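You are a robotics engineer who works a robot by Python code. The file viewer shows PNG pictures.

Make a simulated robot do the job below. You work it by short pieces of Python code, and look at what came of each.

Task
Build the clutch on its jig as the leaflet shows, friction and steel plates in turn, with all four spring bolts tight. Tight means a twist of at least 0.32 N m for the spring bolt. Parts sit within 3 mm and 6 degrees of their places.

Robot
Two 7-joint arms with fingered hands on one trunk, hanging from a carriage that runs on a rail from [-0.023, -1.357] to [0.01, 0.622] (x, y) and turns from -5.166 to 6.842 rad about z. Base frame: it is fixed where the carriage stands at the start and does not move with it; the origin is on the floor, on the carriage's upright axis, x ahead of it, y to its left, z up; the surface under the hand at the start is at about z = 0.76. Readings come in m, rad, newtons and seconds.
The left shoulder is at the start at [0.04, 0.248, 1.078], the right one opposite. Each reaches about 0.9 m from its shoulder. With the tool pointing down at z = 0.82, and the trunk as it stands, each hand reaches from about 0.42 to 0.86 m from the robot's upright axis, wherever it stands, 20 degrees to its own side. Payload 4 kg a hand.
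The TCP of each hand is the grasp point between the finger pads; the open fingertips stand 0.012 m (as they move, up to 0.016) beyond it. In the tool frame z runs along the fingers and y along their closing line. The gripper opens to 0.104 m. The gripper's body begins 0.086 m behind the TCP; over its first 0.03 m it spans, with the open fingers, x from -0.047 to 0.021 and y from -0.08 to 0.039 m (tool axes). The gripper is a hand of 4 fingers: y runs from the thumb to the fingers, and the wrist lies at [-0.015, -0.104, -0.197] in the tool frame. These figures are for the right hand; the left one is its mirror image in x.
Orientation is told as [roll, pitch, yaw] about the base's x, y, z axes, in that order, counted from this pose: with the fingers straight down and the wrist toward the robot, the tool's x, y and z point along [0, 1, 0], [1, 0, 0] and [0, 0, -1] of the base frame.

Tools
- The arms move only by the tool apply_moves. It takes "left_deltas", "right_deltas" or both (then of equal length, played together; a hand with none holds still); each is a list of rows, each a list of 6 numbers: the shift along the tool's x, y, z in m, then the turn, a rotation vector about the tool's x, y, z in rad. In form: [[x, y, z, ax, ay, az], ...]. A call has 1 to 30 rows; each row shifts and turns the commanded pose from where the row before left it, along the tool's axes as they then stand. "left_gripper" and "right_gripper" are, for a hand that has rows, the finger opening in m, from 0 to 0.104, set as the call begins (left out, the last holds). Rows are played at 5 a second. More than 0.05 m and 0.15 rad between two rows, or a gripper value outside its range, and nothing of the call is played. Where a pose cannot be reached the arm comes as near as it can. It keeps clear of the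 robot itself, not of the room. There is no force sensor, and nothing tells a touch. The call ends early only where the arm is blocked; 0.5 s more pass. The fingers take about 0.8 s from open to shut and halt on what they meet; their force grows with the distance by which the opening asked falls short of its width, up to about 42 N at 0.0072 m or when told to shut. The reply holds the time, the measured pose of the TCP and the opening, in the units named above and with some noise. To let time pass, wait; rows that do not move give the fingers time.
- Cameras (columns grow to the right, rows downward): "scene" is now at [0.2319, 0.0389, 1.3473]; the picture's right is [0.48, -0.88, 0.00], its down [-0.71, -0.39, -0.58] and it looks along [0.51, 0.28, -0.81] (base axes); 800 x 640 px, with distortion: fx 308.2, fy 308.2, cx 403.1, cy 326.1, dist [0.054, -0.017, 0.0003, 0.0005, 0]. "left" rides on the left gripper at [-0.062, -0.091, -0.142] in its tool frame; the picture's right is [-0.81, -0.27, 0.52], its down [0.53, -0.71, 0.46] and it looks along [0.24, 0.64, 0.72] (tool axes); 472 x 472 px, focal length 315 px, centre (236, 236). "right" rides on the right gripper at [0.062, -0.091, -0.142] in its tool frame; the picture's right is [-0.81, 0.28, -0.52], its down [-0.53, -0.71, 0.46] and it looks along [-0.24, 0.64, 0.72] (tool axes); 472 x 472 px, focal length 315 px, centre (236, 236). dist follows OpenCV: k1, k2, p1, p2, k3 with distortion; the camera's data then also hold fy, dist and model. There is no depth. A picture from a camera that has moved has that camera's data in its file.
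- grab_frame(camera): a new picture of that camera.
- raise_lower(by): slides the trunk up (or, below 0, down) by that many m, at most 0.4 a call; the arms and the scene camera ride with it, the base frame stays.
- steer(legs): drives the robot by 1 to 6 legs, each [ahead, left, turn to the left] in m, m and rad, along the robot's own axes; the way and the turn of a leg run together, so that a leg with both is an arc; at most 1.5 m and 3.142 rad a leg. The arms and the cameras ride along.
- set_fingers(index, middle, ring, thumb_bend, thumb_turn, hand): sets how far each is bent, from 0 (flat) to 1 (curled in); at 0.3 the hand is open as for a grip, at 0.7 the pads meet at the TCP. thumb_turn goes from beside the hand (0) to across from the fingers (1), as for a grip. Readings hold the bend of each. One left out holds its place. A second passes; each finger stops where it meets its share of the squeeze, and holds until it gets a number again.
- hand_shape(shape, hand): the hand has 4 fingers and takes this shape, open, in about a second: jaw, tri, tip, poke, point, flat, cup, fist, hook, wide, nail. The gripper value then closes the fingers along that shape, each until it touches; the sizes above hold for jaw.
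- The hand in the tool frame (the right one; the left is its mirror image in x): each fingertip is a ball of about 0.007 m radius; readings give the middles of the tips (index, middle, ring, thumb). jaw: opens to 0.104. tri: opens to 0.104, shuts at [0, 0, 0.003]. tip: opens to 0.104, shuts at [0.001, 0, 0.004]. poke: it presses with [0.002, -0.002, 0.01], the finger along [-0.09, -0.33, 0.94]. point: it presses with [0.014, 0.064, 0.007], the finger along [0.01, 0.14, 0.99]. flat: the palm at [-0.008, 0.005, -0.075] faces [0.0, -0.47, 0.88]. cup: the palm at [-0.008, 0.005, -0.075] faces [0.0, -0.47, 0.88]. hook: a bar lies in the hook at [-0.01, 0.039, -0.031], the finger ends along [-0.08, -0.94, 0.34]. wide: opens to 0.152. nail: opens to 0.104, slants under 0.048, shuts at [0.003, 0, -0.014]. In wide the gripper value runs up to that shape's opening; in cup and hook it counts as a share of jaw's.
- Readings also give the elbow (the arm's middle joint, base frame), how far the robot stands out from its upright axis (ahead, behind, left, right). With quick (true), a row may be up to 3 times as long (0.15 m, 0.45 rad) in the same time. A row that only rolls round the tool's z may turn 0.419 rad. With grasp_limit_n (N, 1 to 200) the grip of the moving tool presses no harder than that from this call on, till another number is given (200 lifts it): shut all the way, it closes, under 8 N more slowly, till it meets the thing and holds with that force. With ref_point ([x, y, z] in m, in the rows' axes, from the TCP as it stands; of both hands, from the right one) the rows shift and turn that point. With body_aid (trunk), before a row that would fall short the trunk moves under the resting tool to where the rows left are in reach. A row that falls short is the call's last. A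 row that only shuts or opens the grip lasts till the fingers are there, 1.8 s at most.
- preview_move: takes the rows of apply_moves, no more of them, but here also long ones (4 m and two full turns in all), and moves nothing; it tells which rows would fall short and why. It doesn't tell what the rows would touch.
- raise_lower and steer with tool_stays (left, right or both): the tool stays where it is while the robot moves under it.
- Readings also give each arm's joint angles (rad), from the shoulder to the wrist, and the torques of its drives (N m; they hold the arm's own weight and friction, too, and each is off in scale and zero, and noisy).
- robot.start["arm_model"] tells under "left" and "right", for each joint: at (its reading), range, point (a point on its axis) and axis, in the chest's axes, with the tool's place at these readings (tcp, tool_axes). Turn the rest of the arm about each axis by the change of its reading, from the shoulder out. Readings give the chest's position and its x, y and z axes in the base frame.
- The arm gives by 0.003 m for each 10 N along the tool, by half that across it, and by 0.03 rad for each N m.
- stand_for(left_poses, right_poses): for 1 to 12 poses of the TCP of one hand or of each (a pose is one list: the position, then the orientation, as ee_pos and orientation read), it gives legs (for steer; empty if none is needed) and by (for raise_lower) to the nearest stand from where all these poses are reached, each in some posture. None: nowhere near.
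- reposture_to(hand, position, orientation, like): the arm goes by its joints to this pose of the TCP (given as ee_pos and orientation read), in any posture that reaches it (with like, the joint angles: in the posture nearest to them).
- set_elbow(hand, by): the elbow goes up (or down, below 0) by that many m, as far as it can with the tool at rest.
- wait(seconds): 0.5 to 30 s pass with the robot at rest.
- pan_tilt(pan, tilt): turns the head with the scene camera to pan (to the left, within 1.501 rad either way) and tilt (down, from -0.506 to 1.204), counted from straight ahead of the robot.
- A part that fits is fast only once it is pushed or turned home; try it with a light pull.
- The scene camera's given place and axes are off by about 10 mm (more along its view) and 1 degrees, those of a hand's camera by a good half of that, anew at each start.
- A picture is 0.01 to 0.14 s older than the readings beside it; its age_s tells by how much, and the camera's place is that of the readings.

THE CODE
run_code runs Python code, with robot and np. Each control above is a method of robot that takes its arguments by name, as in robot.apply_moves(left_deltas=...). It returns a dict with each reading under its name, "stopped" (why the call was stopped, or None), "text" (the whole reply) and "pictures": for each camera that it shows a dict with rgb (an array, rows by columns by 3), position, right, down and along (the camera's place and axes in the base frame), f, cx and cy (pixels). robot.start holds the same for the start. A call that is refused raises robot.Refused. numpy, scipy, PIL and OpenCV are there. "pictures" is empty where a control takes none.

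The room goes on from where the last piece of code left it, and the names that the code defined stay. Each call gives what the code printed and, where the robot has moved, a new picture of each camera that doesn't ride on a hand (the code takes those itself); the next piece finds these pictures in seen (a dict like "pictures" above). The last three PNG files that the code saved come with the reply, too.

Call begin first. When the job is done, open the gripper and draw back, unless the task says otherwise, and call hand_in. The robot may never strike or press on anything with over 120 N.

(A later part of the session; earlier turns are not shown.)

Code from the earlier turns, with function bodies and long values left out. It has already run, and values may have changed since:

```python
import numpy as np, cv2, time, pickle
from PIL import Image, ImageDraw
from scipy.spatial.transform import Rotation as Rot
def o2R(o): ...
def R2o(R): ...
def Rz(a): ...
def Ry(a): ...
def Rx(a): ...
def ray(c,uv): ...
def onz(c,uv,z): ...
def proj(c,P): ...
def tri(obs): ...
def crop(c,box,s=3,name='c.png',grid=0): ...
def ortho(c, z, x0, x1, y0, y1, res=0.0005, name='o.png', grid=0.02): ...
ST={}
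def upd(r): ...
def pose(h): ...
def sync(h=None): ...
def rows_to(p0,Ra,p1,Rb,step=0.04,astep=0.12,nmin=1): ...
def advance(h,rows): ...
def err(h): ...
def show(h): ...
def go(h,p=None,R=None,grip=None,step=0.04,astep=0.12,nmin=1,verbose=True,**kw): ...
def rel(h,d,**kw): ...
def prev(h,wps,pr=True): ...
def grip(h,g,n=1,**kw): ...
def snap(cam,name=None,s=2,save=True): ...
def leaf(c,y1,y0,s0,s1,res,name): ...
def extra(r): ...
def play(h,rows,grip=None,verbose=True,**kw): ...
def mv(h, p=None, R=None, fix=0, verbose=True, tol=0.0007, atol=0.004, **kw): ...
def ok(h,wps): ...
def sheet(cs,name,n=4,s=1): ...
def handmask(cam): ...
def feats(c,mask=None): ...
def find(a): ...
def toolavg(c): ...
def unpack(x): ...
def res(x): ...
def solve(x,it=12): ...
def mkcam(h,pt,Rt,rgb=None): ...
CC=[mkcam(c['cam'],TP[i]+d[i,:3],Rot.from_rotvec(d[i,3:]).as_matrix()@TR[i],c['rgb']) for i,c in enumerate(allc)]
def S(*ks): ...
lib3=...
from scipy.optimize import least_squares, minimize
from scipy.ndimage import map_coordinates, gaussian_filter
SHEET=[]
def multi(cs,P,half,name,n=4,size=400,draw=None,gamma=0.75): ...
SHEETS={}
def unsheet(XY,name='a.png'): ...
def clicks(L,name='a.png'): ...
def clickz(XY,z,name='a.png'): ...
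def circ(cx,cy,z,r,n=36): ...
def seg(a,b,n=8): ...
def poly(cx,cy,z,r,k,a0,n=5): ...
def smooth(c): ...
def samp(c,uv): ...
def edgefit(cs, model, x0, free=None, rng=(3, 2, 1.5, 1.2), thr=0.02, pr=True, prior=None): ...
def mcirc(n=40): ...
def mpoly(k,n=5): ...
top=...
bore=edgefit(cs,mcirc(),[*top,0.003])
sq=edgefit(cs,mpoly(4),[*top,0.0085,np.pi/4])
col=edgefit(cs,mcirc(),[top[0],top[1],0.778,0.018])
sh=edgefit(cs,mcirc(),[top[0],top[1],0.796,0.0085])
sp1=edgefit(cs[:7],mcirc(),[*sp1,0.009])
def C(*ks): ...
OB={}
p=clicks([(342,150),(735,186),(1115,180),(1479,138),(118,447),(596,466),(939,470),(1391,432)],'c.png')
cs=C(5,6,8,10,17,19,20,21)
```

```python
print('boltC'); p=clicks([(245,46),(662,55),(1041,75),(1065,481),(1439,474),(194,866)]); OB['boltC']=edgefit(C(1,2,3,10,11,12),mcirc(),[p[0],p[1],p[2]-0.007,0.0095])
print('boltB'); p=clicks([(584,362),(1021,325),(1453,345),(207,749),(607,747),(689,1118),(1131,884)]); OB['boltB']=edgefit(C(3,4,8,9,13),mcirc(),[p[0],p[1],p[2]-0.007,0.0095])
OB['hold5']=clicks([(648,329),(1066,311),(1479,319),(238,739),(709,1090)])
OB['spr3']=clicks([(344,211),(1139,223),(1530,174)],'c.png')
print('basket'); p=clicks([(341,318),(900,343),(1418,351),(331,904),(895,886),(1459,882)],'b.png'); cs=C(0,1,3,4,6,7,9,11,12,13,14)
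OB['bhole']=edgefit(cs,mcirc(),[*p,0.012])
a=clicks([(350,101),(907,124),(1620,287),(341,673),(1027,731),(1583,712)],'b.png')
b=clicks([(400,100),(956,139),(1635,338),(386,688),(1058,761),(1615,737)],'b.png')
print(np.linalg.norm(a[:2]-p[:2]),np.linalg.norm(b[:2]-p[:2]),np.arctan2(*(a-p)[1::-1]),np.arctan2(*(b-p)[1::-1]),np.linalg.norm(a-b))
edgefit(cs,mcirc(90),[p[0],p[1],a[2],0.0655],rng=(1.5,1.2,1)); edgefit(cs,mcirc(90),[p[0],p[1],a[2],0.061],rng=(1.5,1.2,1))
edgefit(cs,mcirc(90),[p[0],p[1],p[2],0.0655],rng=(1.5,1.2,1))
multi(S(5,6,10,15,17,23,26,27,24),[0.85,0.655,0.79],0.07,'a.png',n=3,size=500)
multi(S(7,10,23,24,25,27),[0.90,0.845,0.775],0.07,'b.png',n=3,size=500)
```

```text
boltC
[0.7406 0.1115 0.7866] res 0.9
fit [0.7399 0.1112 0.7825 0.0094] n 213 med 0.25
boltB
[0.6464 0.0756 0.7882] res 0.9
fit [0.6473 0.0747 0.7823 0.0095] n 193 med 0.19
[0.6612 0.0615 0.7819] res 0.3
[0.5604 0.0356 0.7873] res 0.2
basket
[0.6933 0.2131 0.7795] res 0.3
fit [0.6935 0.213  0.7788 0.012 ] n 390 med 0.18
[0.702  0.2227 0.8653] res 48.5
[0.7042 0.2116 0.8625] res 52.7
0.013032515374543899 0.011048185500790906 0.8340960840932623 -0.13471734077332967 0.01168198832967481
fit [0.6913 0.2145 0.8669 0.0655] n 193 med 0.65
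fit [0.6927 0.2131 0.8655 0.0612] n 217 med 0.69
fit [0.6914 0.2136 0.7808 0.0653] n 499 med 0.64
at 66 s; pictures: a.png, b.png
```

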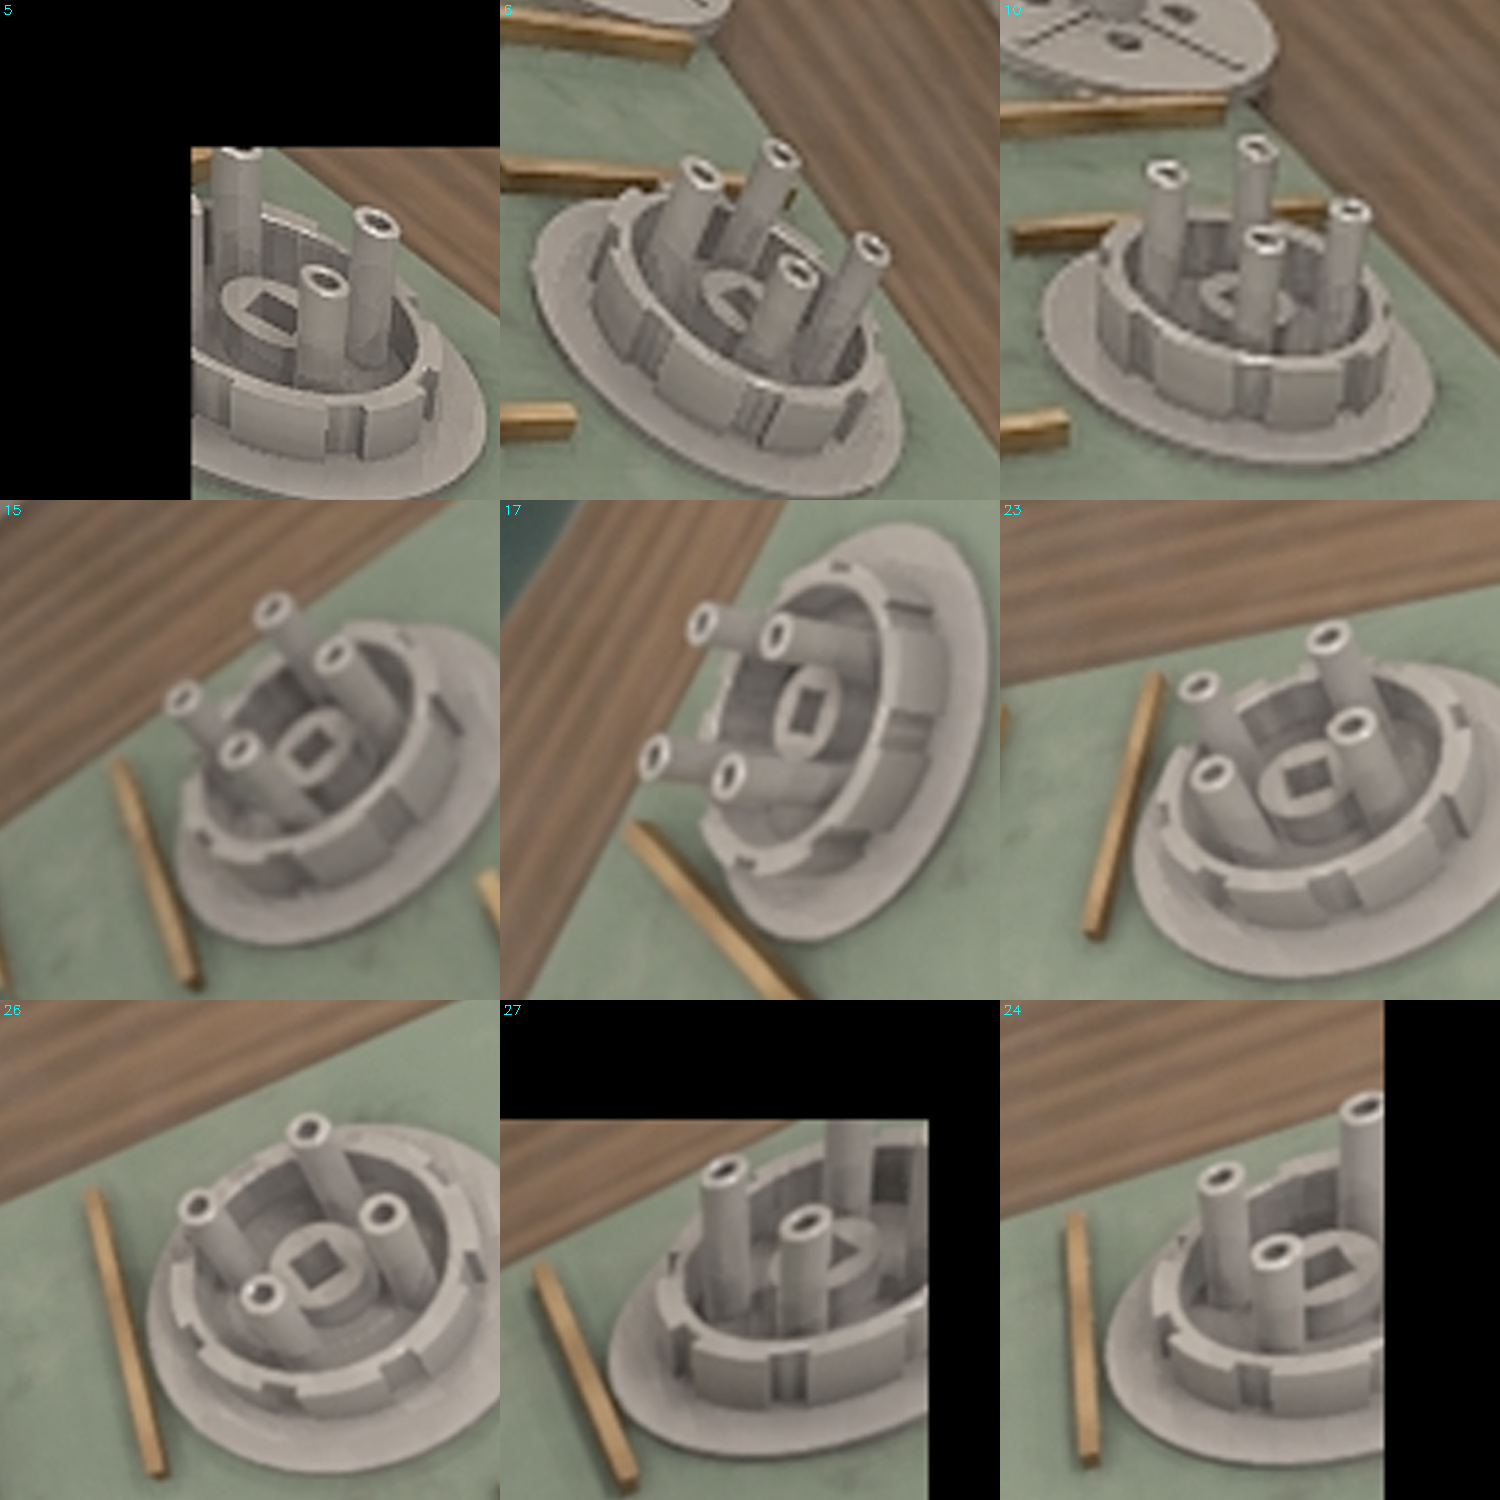

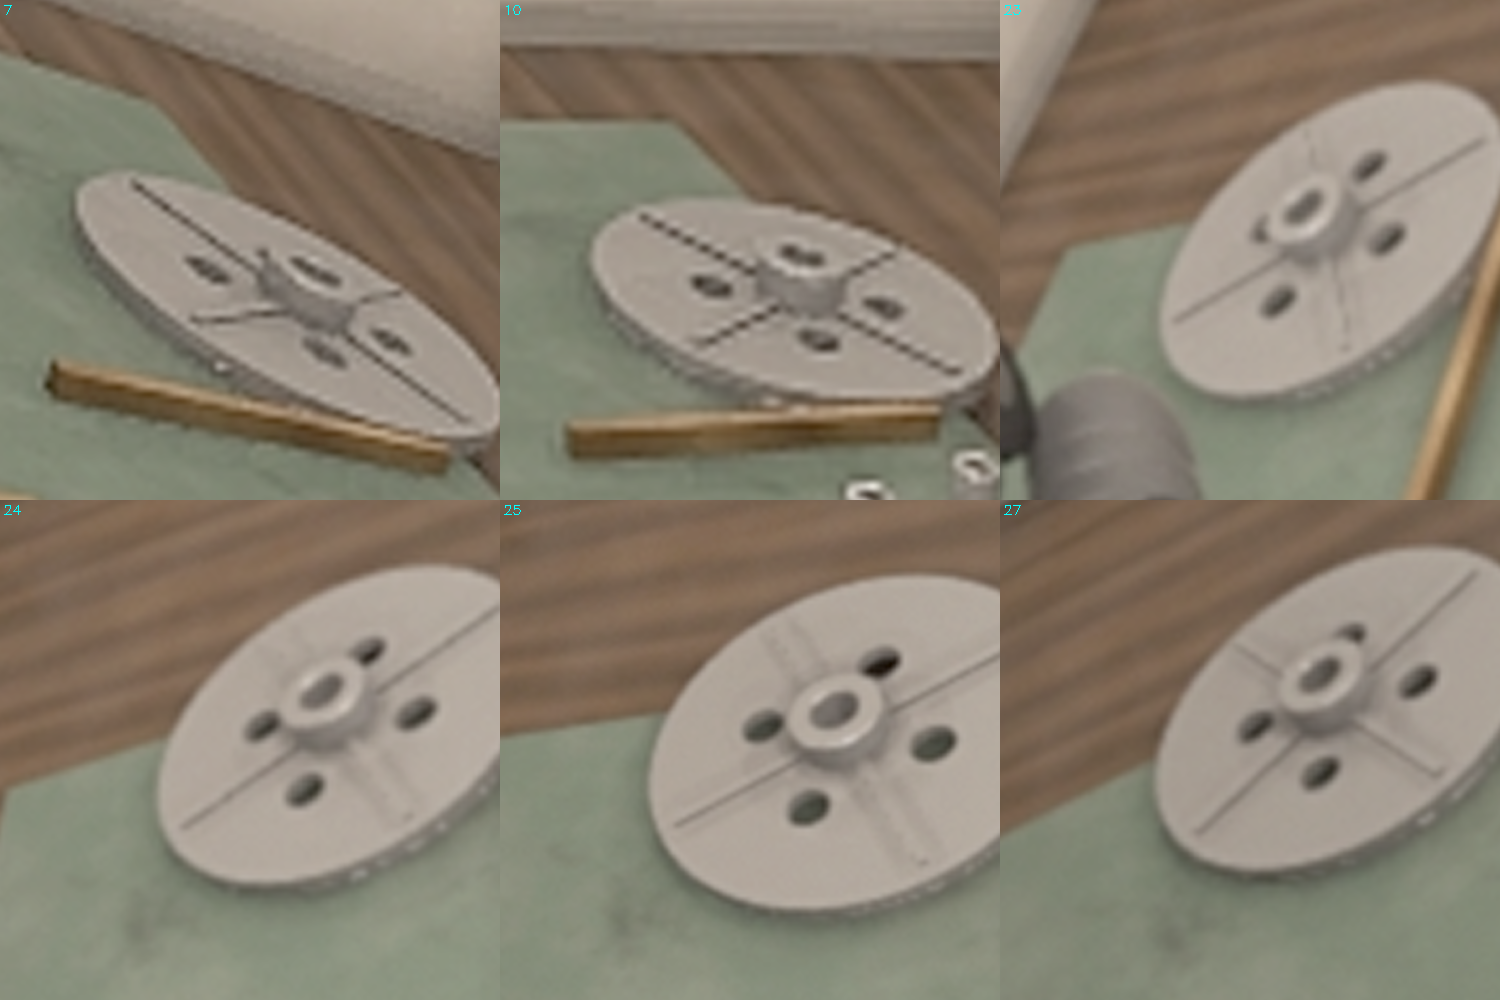

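```python
print('posts')
H1=clicks([(324,281),(796,272),(1265,240),(337,656),(776,635),(1353,725),(384,1213)])
H2=clicks([(376,222),(871,247),(1351,209),(273,609),(703,623),(1329,637),(309,1130),(1365,1107)])
H3=clicks([(781,155),(1256,149),(184,698),(655,756),(1199,685),(199,1206),(725,1170),(1221,1177)])
H4=clicks([(703,174),(1166,174),(239,750),(730,776),(1213,774),(260,1293),(805,1222),(1277,1251)])
Hc=(H1+H2+H3+H4)/4; print(Hc,[ (round(np.linalg.norm((h-Hc)[:2]),4),round(np.arctan2(*(h-Hc)[1::-1]),3)) for h in (H1,H2,H3,H4)])
cs=C(5,6,10,15,17,23,26,27,24)
p=clicks([(314,749),(808,713),(1310,779),(317,1267),(1327,1267)]); edgefit(cs,mcirc(),[*p,0.014])
edgefit(cs,mpoly(4),[*p,0.009,1.2]);edgefit(cs,mpoly(4),[*p,0.009,1.4])
edgefit(cs,mcirc(80),[Hc[0],Hc[1],0.771,0.057])
print('press'); p=clicks([(315,269),(801,255),(1303,206),(322,691),(834,710),(1320,675)],'b.png'); cs=C(7,10,23,24,25,27)
OB['pboss']=edgefit(cs,mcirc(),[*p,0.013]); edgefit(cs,mcirc(),[*p,0.007])
for L in ([(209,269),(711,286),(1278,301),(305,790),(808,807),(1321,773)],[(324,351),(818,340),(1387,238),(417,712),(934,743),(1417,681)],[(391,343),(883,307),(1369,165),(368,652),(880,662)]):
    q=clicks(L,'b.png'); q=edgefit(cs,mcirc(),[*q,0.006]); print(np.linalg.norm(q[:2]-p[:2]),np.arctan2(*(q[:2]-p[:2])[::-1]))
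OB['pdisc']=edgefit(cs,mcirc(80),[p[0],p[1],q[2],0.057])
ims=[ortho(CC[k],0.812,0.61,0.78,0.13,0.30,res=0.00033,name=None) for k in (11,12,13)]
Image.fromarray(np.hstack([np.array(i) for i in ims])).save('c.png')
ims=[ortho(CC[k],0.778,0.47,0.80,0.48,0.78,res=0.0004,name=None) for k in (15,22)]
Image.fromarray(np.hstack([np.array(i) for i in ims])).save('a.png')
ims=[ortho(CC[k],0.778,0.47,0.80,0.66,0.96,res=0.0004,name=None) for k in (24,27)]
Image.fromarray(np.hstack([np.array(i) for i in ims])).save('b.png')
```

```text
posts
[0.8281 0.6189 0.8154] res 0.5
[0.8606 0.6275 0.8158] res 0.2
[0.852  0.6601 0.8157] res 0.4
[0.8195 0.6518 0.8155] res 0.9
[0.84   0.6396 0.8156] [(np.float64(0.0239), np.float64(-2.095)), (np.float64(0.0238), np.float64(-0.531)), (np.float64(0.0238), np.float64(1.043)), (np.float64(0.0239), np.float64(2.603))]
[0.8391 0.6394 0.7863] res 0.9
fit [0.8405 0.6399 0.7856 0.013 ] n 305 med 0.22
fit [0.8402 0.6399 0.7858 0.0081 1.0411] n 160 med 0.17
fit [0.8402 0.6399 0.7858 0.0081 1.042 ] n 160 med 0.17
fit [0.8405 0.64   0.7717 0.0546] n 545 med 0.18
press
[0.9003 0.8192 0.7862] res 0.4
fit [0.9006 0.8194 0.7853 0.0119] n 210 med 0.27
fit [0.9006 0.8195 0.7857 0.0059] n 240 med 0.2
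[0.8779 0.8267 0.7751] res 0.2
fit [0.8779 0.8267 0.775  0.0051] n 240 med 0.18
0.02364033201976354 2.8195189012943613
[0.8933 0.7965 0.7754] res 0.3
fit [0.8941 0.7969 0.7745 0.0052] n 239 med 0.21
0.02318709565851938 -1.8419900135905043
[0.9233 0.812  0.7752] res 0.3
fit [0.9232 0.8118 0.7753 0.0046] n 233 med 0.23
0.02405318989840439 -0.3136956723115661
fit [0.9009 0.8197 0.775  0.0547] n 458 med 0.14
at 66 s; pictures: c.png, a.png, b.png
```

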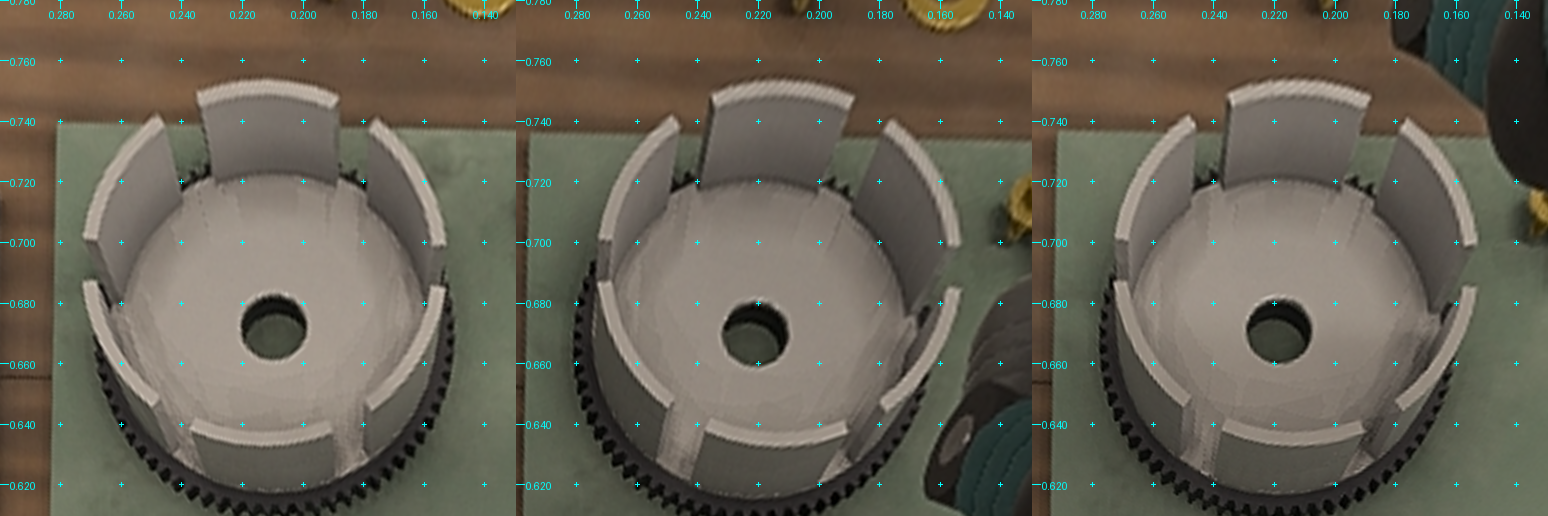

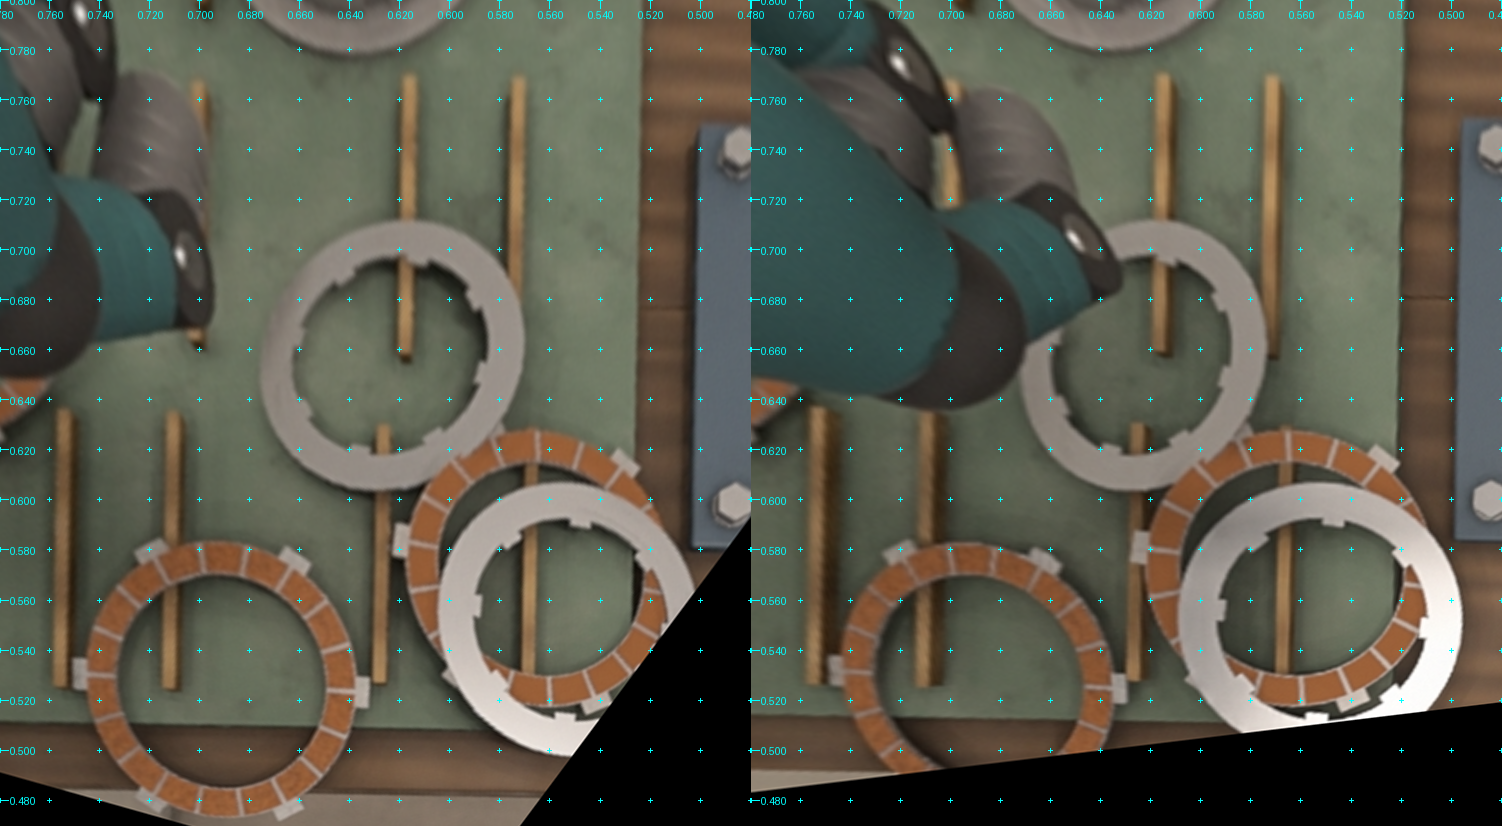

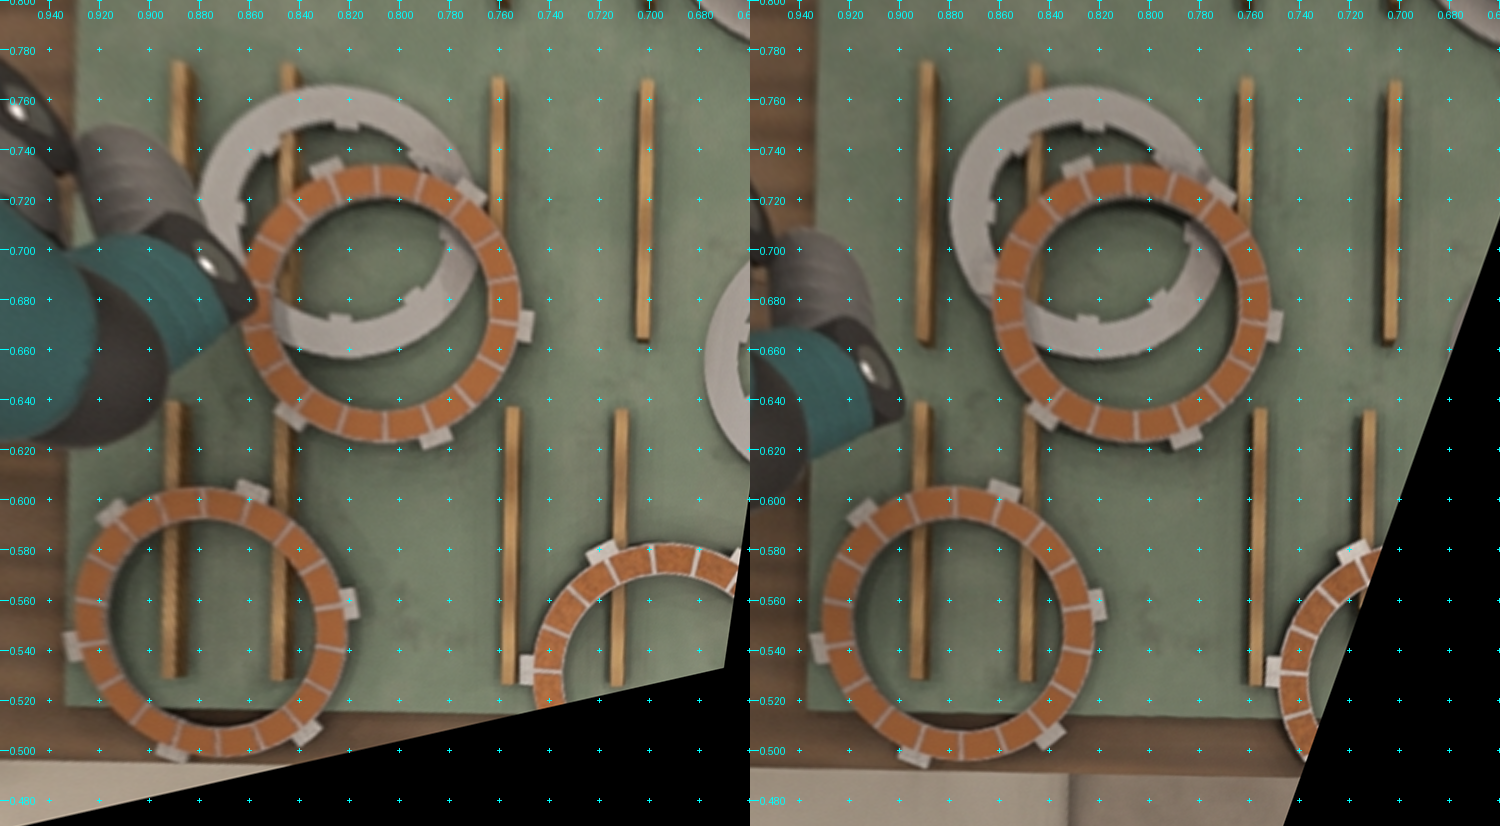

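```python
lib4=r'''
def ringR(x): return Rot.from_rotvec([x[3],x[4],0]).as_matrix()@Rz(x[5])
def ring_pts(kind,ro,ri):
    Pm=[];T=[]
    def arc(r,a):
        for t in a: Pm.append([r*np.cos(t),r*np.sin(t),0]);T.append([-np.sin(t),np.cos(t),0])
    if kind=='F':
        for k in range(6):
            a0=k*np.pi/3; arc(ro,a0+np.linspace(0.2,np.pi/3-0.2,7)); arc(ri,a0+np.linspace(0,np.pi/3,8,endpoint=False))
            u=np.array([np.cos(a0),np.sin(a0),0]);v=np.array([-np.sin(a0),np.cos(a0),0])
            for s in(-1,1):
                for r in (0.0565,0.0575,0.0585): Pm.append(u*r+v*s*0.006);T.append(u)
            for s in (-0.003,0,0.003): Pm.append(u*0.060+v*s);T.append(v)
    else:
        for k in range(8):
            a0=k*np.pi/4; arc(ro,a0+np.linspace(0,np.pi/4,7,endpoint=False)); arc(ri,a0+np.linspace(0.18,np.pi/4-0.18,5))
            u=np.array([np.cos(a0),np.sin(a0),0]);v=np.array([-np.sin(a0),np.cos(a0),0])
            for s in(-1,1):
                for r in (0.0392,0.0398,0.0404): Pm.append(u*r+v*s*0.0042);T.append(u)
            for s in (-0.002,0,0.002): Pm.append(u*0.0383+v*s);T.append(v)
    return np.array(Pm),np.array(T)
def mring(kind):
    def mm(x,c):
        Pm,T=ring_pts(kind,x[6],x[7]);R=ringR(x);return x[:3]+Pm@R.T,T@R.T
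    return mm
AM=robot.start['arm_model']
def fk(h,q,full=False):
    m=AM[h];T=np.eye(4);ax=[];pt=[]
    for i in range(7):
        a=np.array(m['axis'][i]);a=a/np.linalg.norm(a);p=np.array(m['point'][i])
        ax.append(T[:3,:3]@a);pt.append(T[:3,:3]@p+T[:3,3])
        R=Rot.from_rotvec(a*(q[i]-m['at'][i])).as_matrix();E=np.eye(4);E[:3,:3]=R;E[:3,3]=p-R@p;T=T@E
    p=T[:3,:3]@np.array(m['tcp'])+T[:3,3];R=T[:3,:3]@np.array(m['tool_axes']).T
    if full: return p,R,np.array(ax),np.array(pt)
    return p,R
def chest(): return np.array(ST['chest position']),np.array(ST['chest axes']).T
def jac(h,q):
    p,R,ax,pt=fk(h,q,True); Rc=chest()[1]
    return np.vstack([Rc@np.cross(ax,p-pt).T,Rc@ax.T])
def ik(h,p,R,q0,ch=None,w=0.01):
    pc,Rc=ch or chest(); p=Rc.T@(np.array(p)-pc);R=Rc.T@R; rg=np.array(AM[h]['range'])
    def f(q):
        a,B=fk(h,q);return np.concatenate([(a-p)*5,Rot.from_matrix(B@R.T).as_rotvec(),w*(q-q0)*0.3])
    s=least_squares(f,np.clip(q0,rg[:,0]+0.06,rg[:,1]-0.06),bounds=(rg[:,0]+0.05,rg[:,1]-0.05))
    return s.x,np.linalg.norm(s.fun[:6])
'''
open('lib4.py','w').write(lib4); exec(lib4)
PL={}
init={'F1':([0.529,0.691,0.778,0,0,-0.06+np.pi/2],(15,22,27,20,19,24,16)),
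'F2':([0.551,0.876,0.778,0,0,0.15+np.pi/2],(15,22,24,27,23)),
'F3':([0.679,0.807,0.779,0,0,-0.13+np.pi/2],(24,25,26,27,16,10)),
'F4':([0.573,0.564,0.775,0,0,-0.18+np.pi/2],(15,16,17,19,20,21,22)),
'S1':([0.552,0.552,0.779,0,0,-0.12],(15,16,17,19,20,21,22)),
'S2':([0.658,0.622,0.775,0,0,-0.2],(15,16,17,20,21,23,6,10)),
'S3':([0.711,0.823,0.777,0,0,-0.03],(24,25,26,27,16,10))}
for k,(x0,ks) in init.items():
    print(k,end=' ')
    x0=x0+[0.0545,0.042 if k[0]=='F' else 0.041]
    y=edgefit(C(*ks),mring(k[0]),x0,free=[0,1,2,3,4],rng=(6,5,4,3,2),pr=False)
    PL[k]=edgefit(C(*ks),mring(k[0]),y,rng=(3,2,1.5,1.2,1))
dr=[mring(k[0])(v,None)[0] for k,v in PL.items()]
multi(S(15,16,21,22),[0.59,0.61,0.775],0.125,'a.png',n=2,size=800,draw=dr)
multi(S(24,27),[0.64,0.83,0.775],0.15,'b.png',n=2,size=800,draw=dr)
```

```text
F1 fit [ 0.5283  0.6936  0.7718  0.0084 -0.1487  1.506   0.0554  0.0424] n 496 med 0.22
F2 fit [ 0.5501  0.8782  0.7739  0.0079 -0.1162  1.7242  0.0553  0.0422] n 551 med 0.26
F3 fit [ 0.6777  0.8067  0.7796  0.0417 -0.0063  1.4316  0.0553  0.0422] n 688 med 0.25
F4 fit [ 0.5726  0.5627  0.7773  0.1962 -0.0047  1.4424  0.0554  0.0423] n 661 med 0.25
S1 fit [ 0.5526  0.5509  0.7769  0.1957  0.0007 -0.0826  0.055   0.0405] n 950 med 0.22
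S2 fit [ 0.6583  0.625   0.7778 -0.1693  0.0399 -0.2951  0.0549  0.0406] n 1131 med 0.24
S3 fit [ 0.7131  0.8245  0.7749  0.1052  0.0048 -0.0283  0.0548  0.0406] n 866 med 0.25
at 66 s; pictures: a.png, b.png
```

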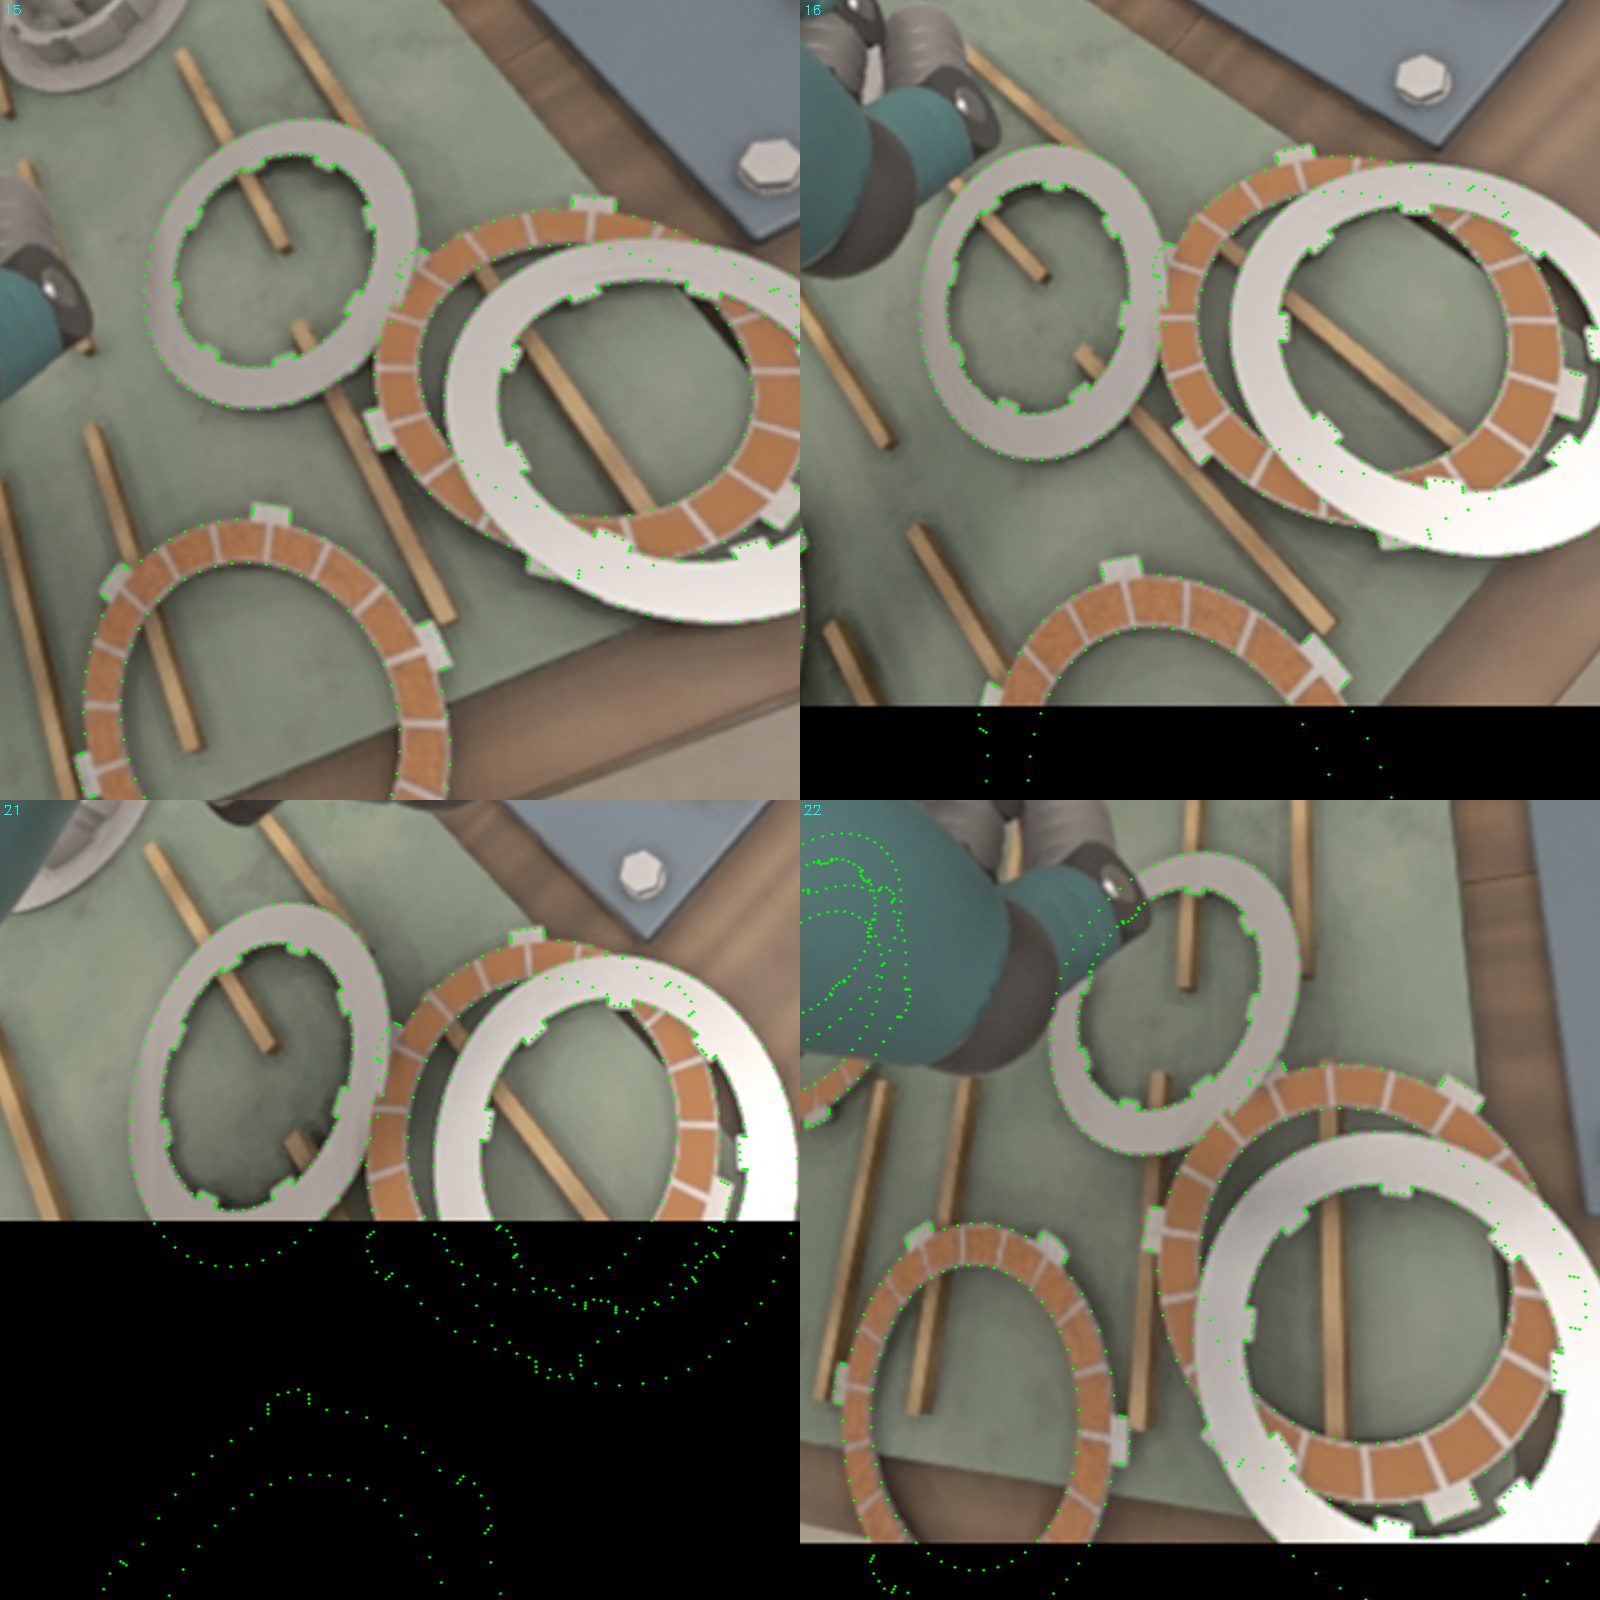

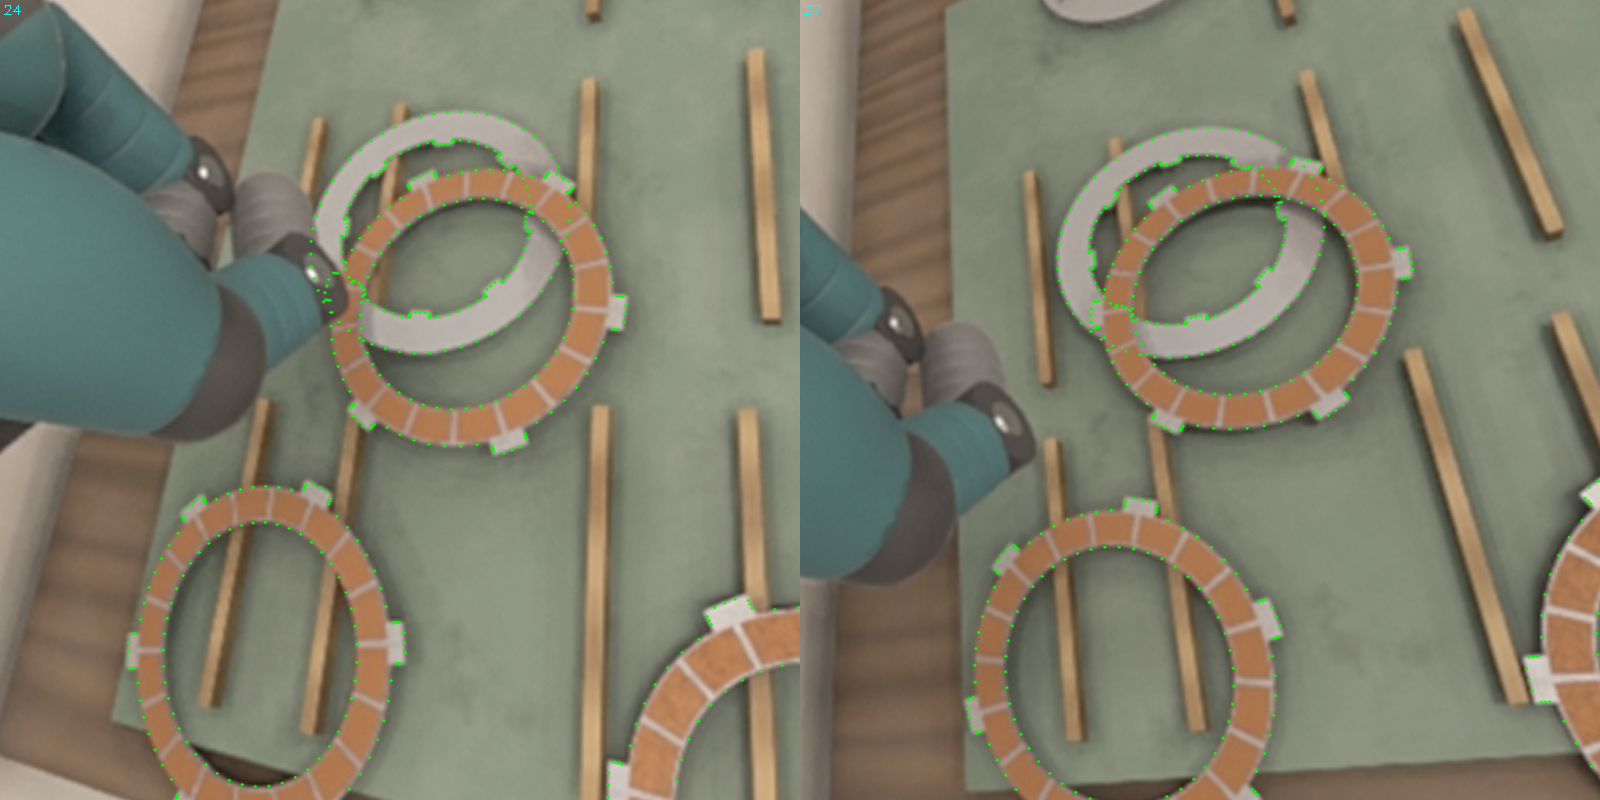

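```python
Rv=Ry(-0.35)@o2R([0,0,-1.4])
if ok('left',[([0.52,0.6,1.02],o2R([0,0,-0.3])),([0.48,0.33,1.08],Rv)]):
    mv('left',[0.52,0.6,1.02],o2R([0,0,-0.3])); mv('left',[0.48,0.33,1.08],Rv)
upd(robot.pan_tilt(pan=0.2,tilt=0.65))
ims=[]
for sh,gs in (('jaw',(0.104,0.055,0.018)),('tri',(0.055,0.018)),('tip',(0.055,0.018,0.0)),('nail',(0.046,0.03,0.012)),('wide',(0.11,))):
    upd(robot.hand_shape(shape=sh,hand='left'))
    for g in gs:
        grip('left',g,verbose=False); c=snap('scene')
        print(sh,g,ST['left_finger_gap'],ST['left_bend'],ST['left_fingertips'])
        uv=proj(c,pose('left')[0]); u,v=int(uv[0]),int(uv[1])
        im=crop(c,(u-100,v-140,u+100,v+50),2.3,None); ImageDraw.Draw(im).text((3,3),'%s %.3f'%(sh,g)); ims.append(np.array(im))
Image.fromarray(np.vstack([np.hstack(ims[i:i+4]) for i in (0,4,8)])).save('a.png')
```

```text
left p [0.5207 0.5997 1.0217] o [ 0.002  0.001 -0.299] gap 0.0 err mm [ 0.7 -0.3  1.7] mrad [2. 0. 1.] t 67.7
left p [0.4801 0.3315 1.0795] o [ 0.344 -0.061 -1.412] gap 0.0 err mm [ 0.1  1.5 -0.5] mrad [-3.  1. -2.] t 70.2
jaw 0.104 0.0993 [0.31, 0.3, 0.3, 0.32, 0.97] [[-0.0058, 0.0575, 0.0031], [0.0111, 0.0588, 0.0038], [0.0281, 0.06, 0.0005], [-0.0003, -0.0602, 0.0018]]
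jaw 0.055 0.0538 [0.49, 0.49, 0.49, 0.5, 1.0] [[-0.006, 0.0341, 0.0046], [0.0113, 0.033, 0.0042], [0.0279, 0.035, -0.0002], [0.0002, -0.0352, 0.0033]]
jaw 0.018 0.0172 [0.64, 0.64, 0.63, 0.64, 1.0] [[-0.0071, 0.0147, 0.0043], [0.0114, 0.0158, 0.0042], [0.0276, 0.0167, 0.0013], [0.0002, -0.0145, 0.003]]
tri 0.055 0.0539 [0.49, 0.49, 0.95, 0.5, 1.0] [[-0.0089, 0.0338, 0.0039], [0.0084, 0.0348, 0.0037], [0.0252, -0.0071, -0.055], [-0.0002, -0.0357, 0.0023]]
tri 0.018 0.0156 [0.63, 0.63, 0.95, 0.64, 1.0] [[-0.0091, 0.0166, 0.0037], [0.0093, 0.0164, 0.0048], [0.0252, -0.0071, -0.055], [-0.0002, -0.0161, 0.0034]]
tip 0.055 0.0525 [0.49, 0.93, 0.95, 0.49, 1.0] [[-0.0001, 0.0332, 0.0035], [0.0081, -0.0043, -0.047], [0.0252, -0.0071, -0.055], [0.0, -0.0348, 0.0038]]
tip 0.018 0.015 [0.63, 0.93, 0.95, 0.64, 1.0] [[0.0002, 0.0158, 0.004], [0.0081, -0.0043, -0.047], [0.0252, -0.0071, -0.055], [0.0001, -0.0166, 0.0029]]
tip 0.0 0.0001 [0.7, 0.94, 0.97, 0.7, 1.0] [[-0.0013, 0.0032, 0.0043], [0.0086, -0.0045, -0.0486], [0.0247, -0.0067, -0.0583], [0.0033, -0.0033, 0.0017]]
nail 0.046 0.0451 [0.61, 0.93, 0.95, 0.4, 1.0] [[-0.0006, 0.0301, -0.0142], [0.009, -0.0044, -0.0468], [0.0254, -0.0075, -0.0558], [-0.0011, -0.03, -0.0142]]
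nail 0.03 0.0302 [0.71, 0.93, 0.95, 0.5, 1.0] [[-0.002, 0.02, -0.0142], [0.009, -0.0044, -0.0468], [0.0252, -0.0068, -0.055], [-0.0015, -0.023, -0.0153]]
nail 0.012 0.0119 [0.74, 0.93, 0.95, 0.5, 1.0] [[-0.0033, 0.0123, -0.0137], [0.009, -0.0044, -0.0468], [0.0245, -0.007, -0.0557], [-0.0022, -0.0143, -0.015]]
wide 0.11 0.1099 [0.3, 0.28, 0.28, 0.38, 0.97] [[-0.0056, 0.0612, 0.0013], [0.011, 0.0618, 0.0024], [0.0264, 0.0637, -0.0016], [0.0, -0.0626, -0.0001]]
at 94 s; pictures: scene, a.png
```

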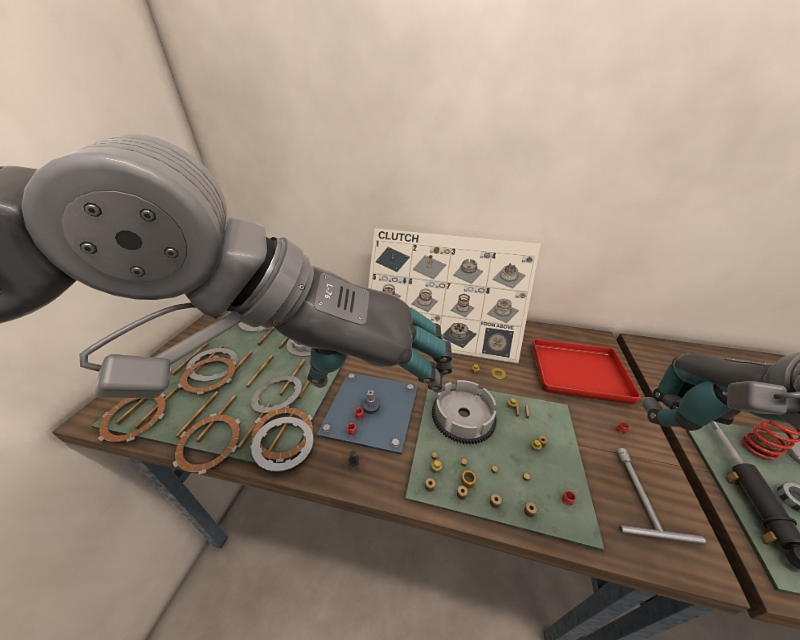

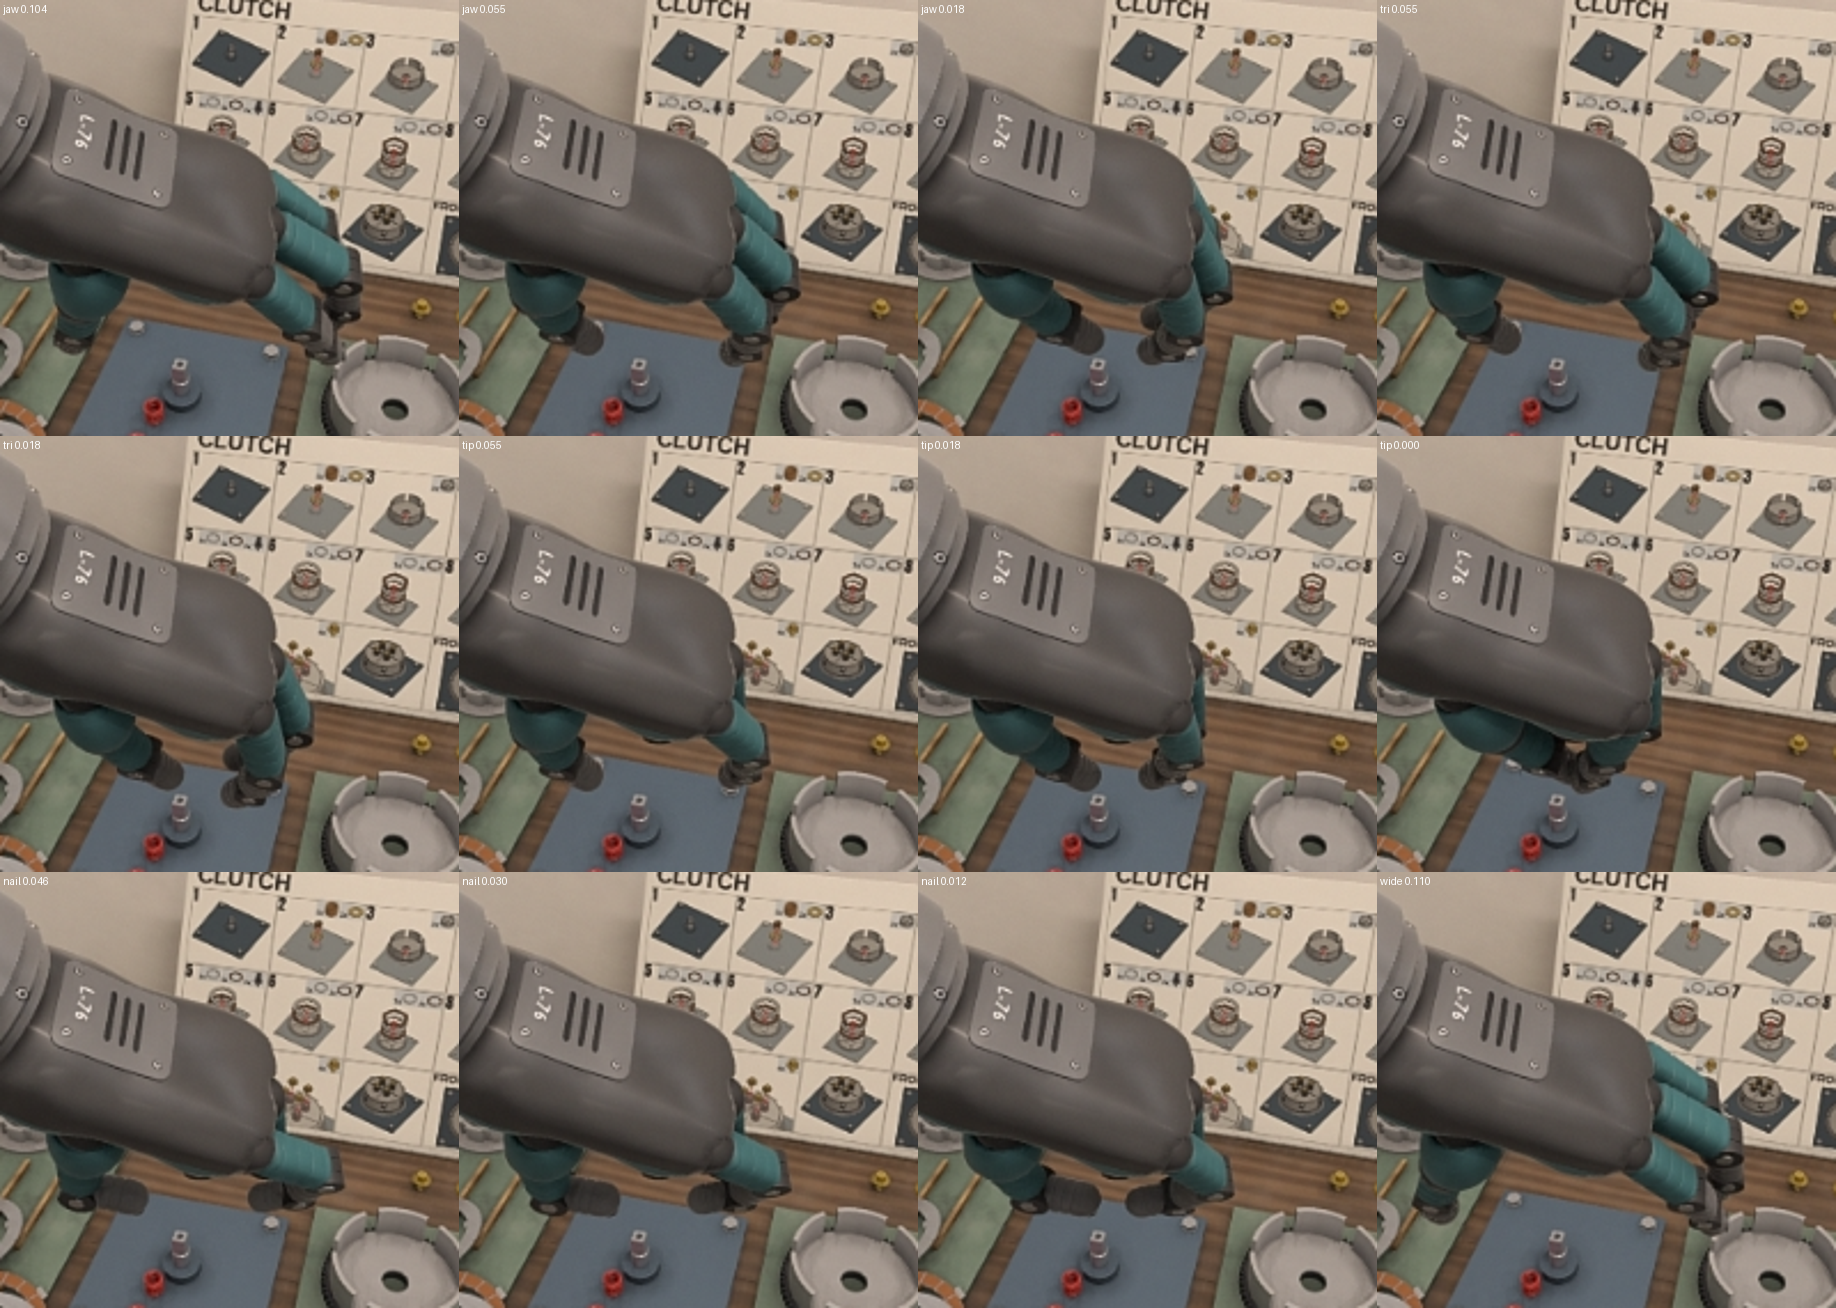

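```python
Rv=Ry(0.35)@o2R([0,0,-1.4])
if ok('left',[([0.45,0.33,1.19],Rv)]):
    mv('left',[0.45,0.33,1.19],Rv)
upd(robot.pan_tilt(pan=0.2,tilt=0.3))
ims=[]
for sh,gs in (('jaw',(0.104,0.07,0.055,0.018)),('tip',(0.104,0.07,0.035,0.012)),('nail',(0.046,0.03,0.012)),('wide',(0.11,))):
    upd(robot.hand_shape(shape=sh,hand='left'))
    for g in gs:
        grip('left',g,verbose=False); c=snap('scene')
        uv=proj(c,pose('left')[0]); u,v=int(uv[0]),int(uv[1])
        im=crop(c,(u-120,v-170,u+120,v+40),2,None); ImageDraw.Draw(im).text((3,3),'%s %.3f'%(sh,g)); ims.append(np.array(im))
Image.fromarray(np.vstack([np.hstack(ims[i:i+4]) for i in (0,4,8)])).save('a.png')
```

```text
left hand would fall short: row 1 (row 1: joint 2 at its end (1 is at the shoulder); short by 0.024 m and 0.157 rad; another posture of the arm reaches the last pose; with body_aid the robot looks for a place from which the rows are in reach)
at 114 s; pictures: scene, a.png
```

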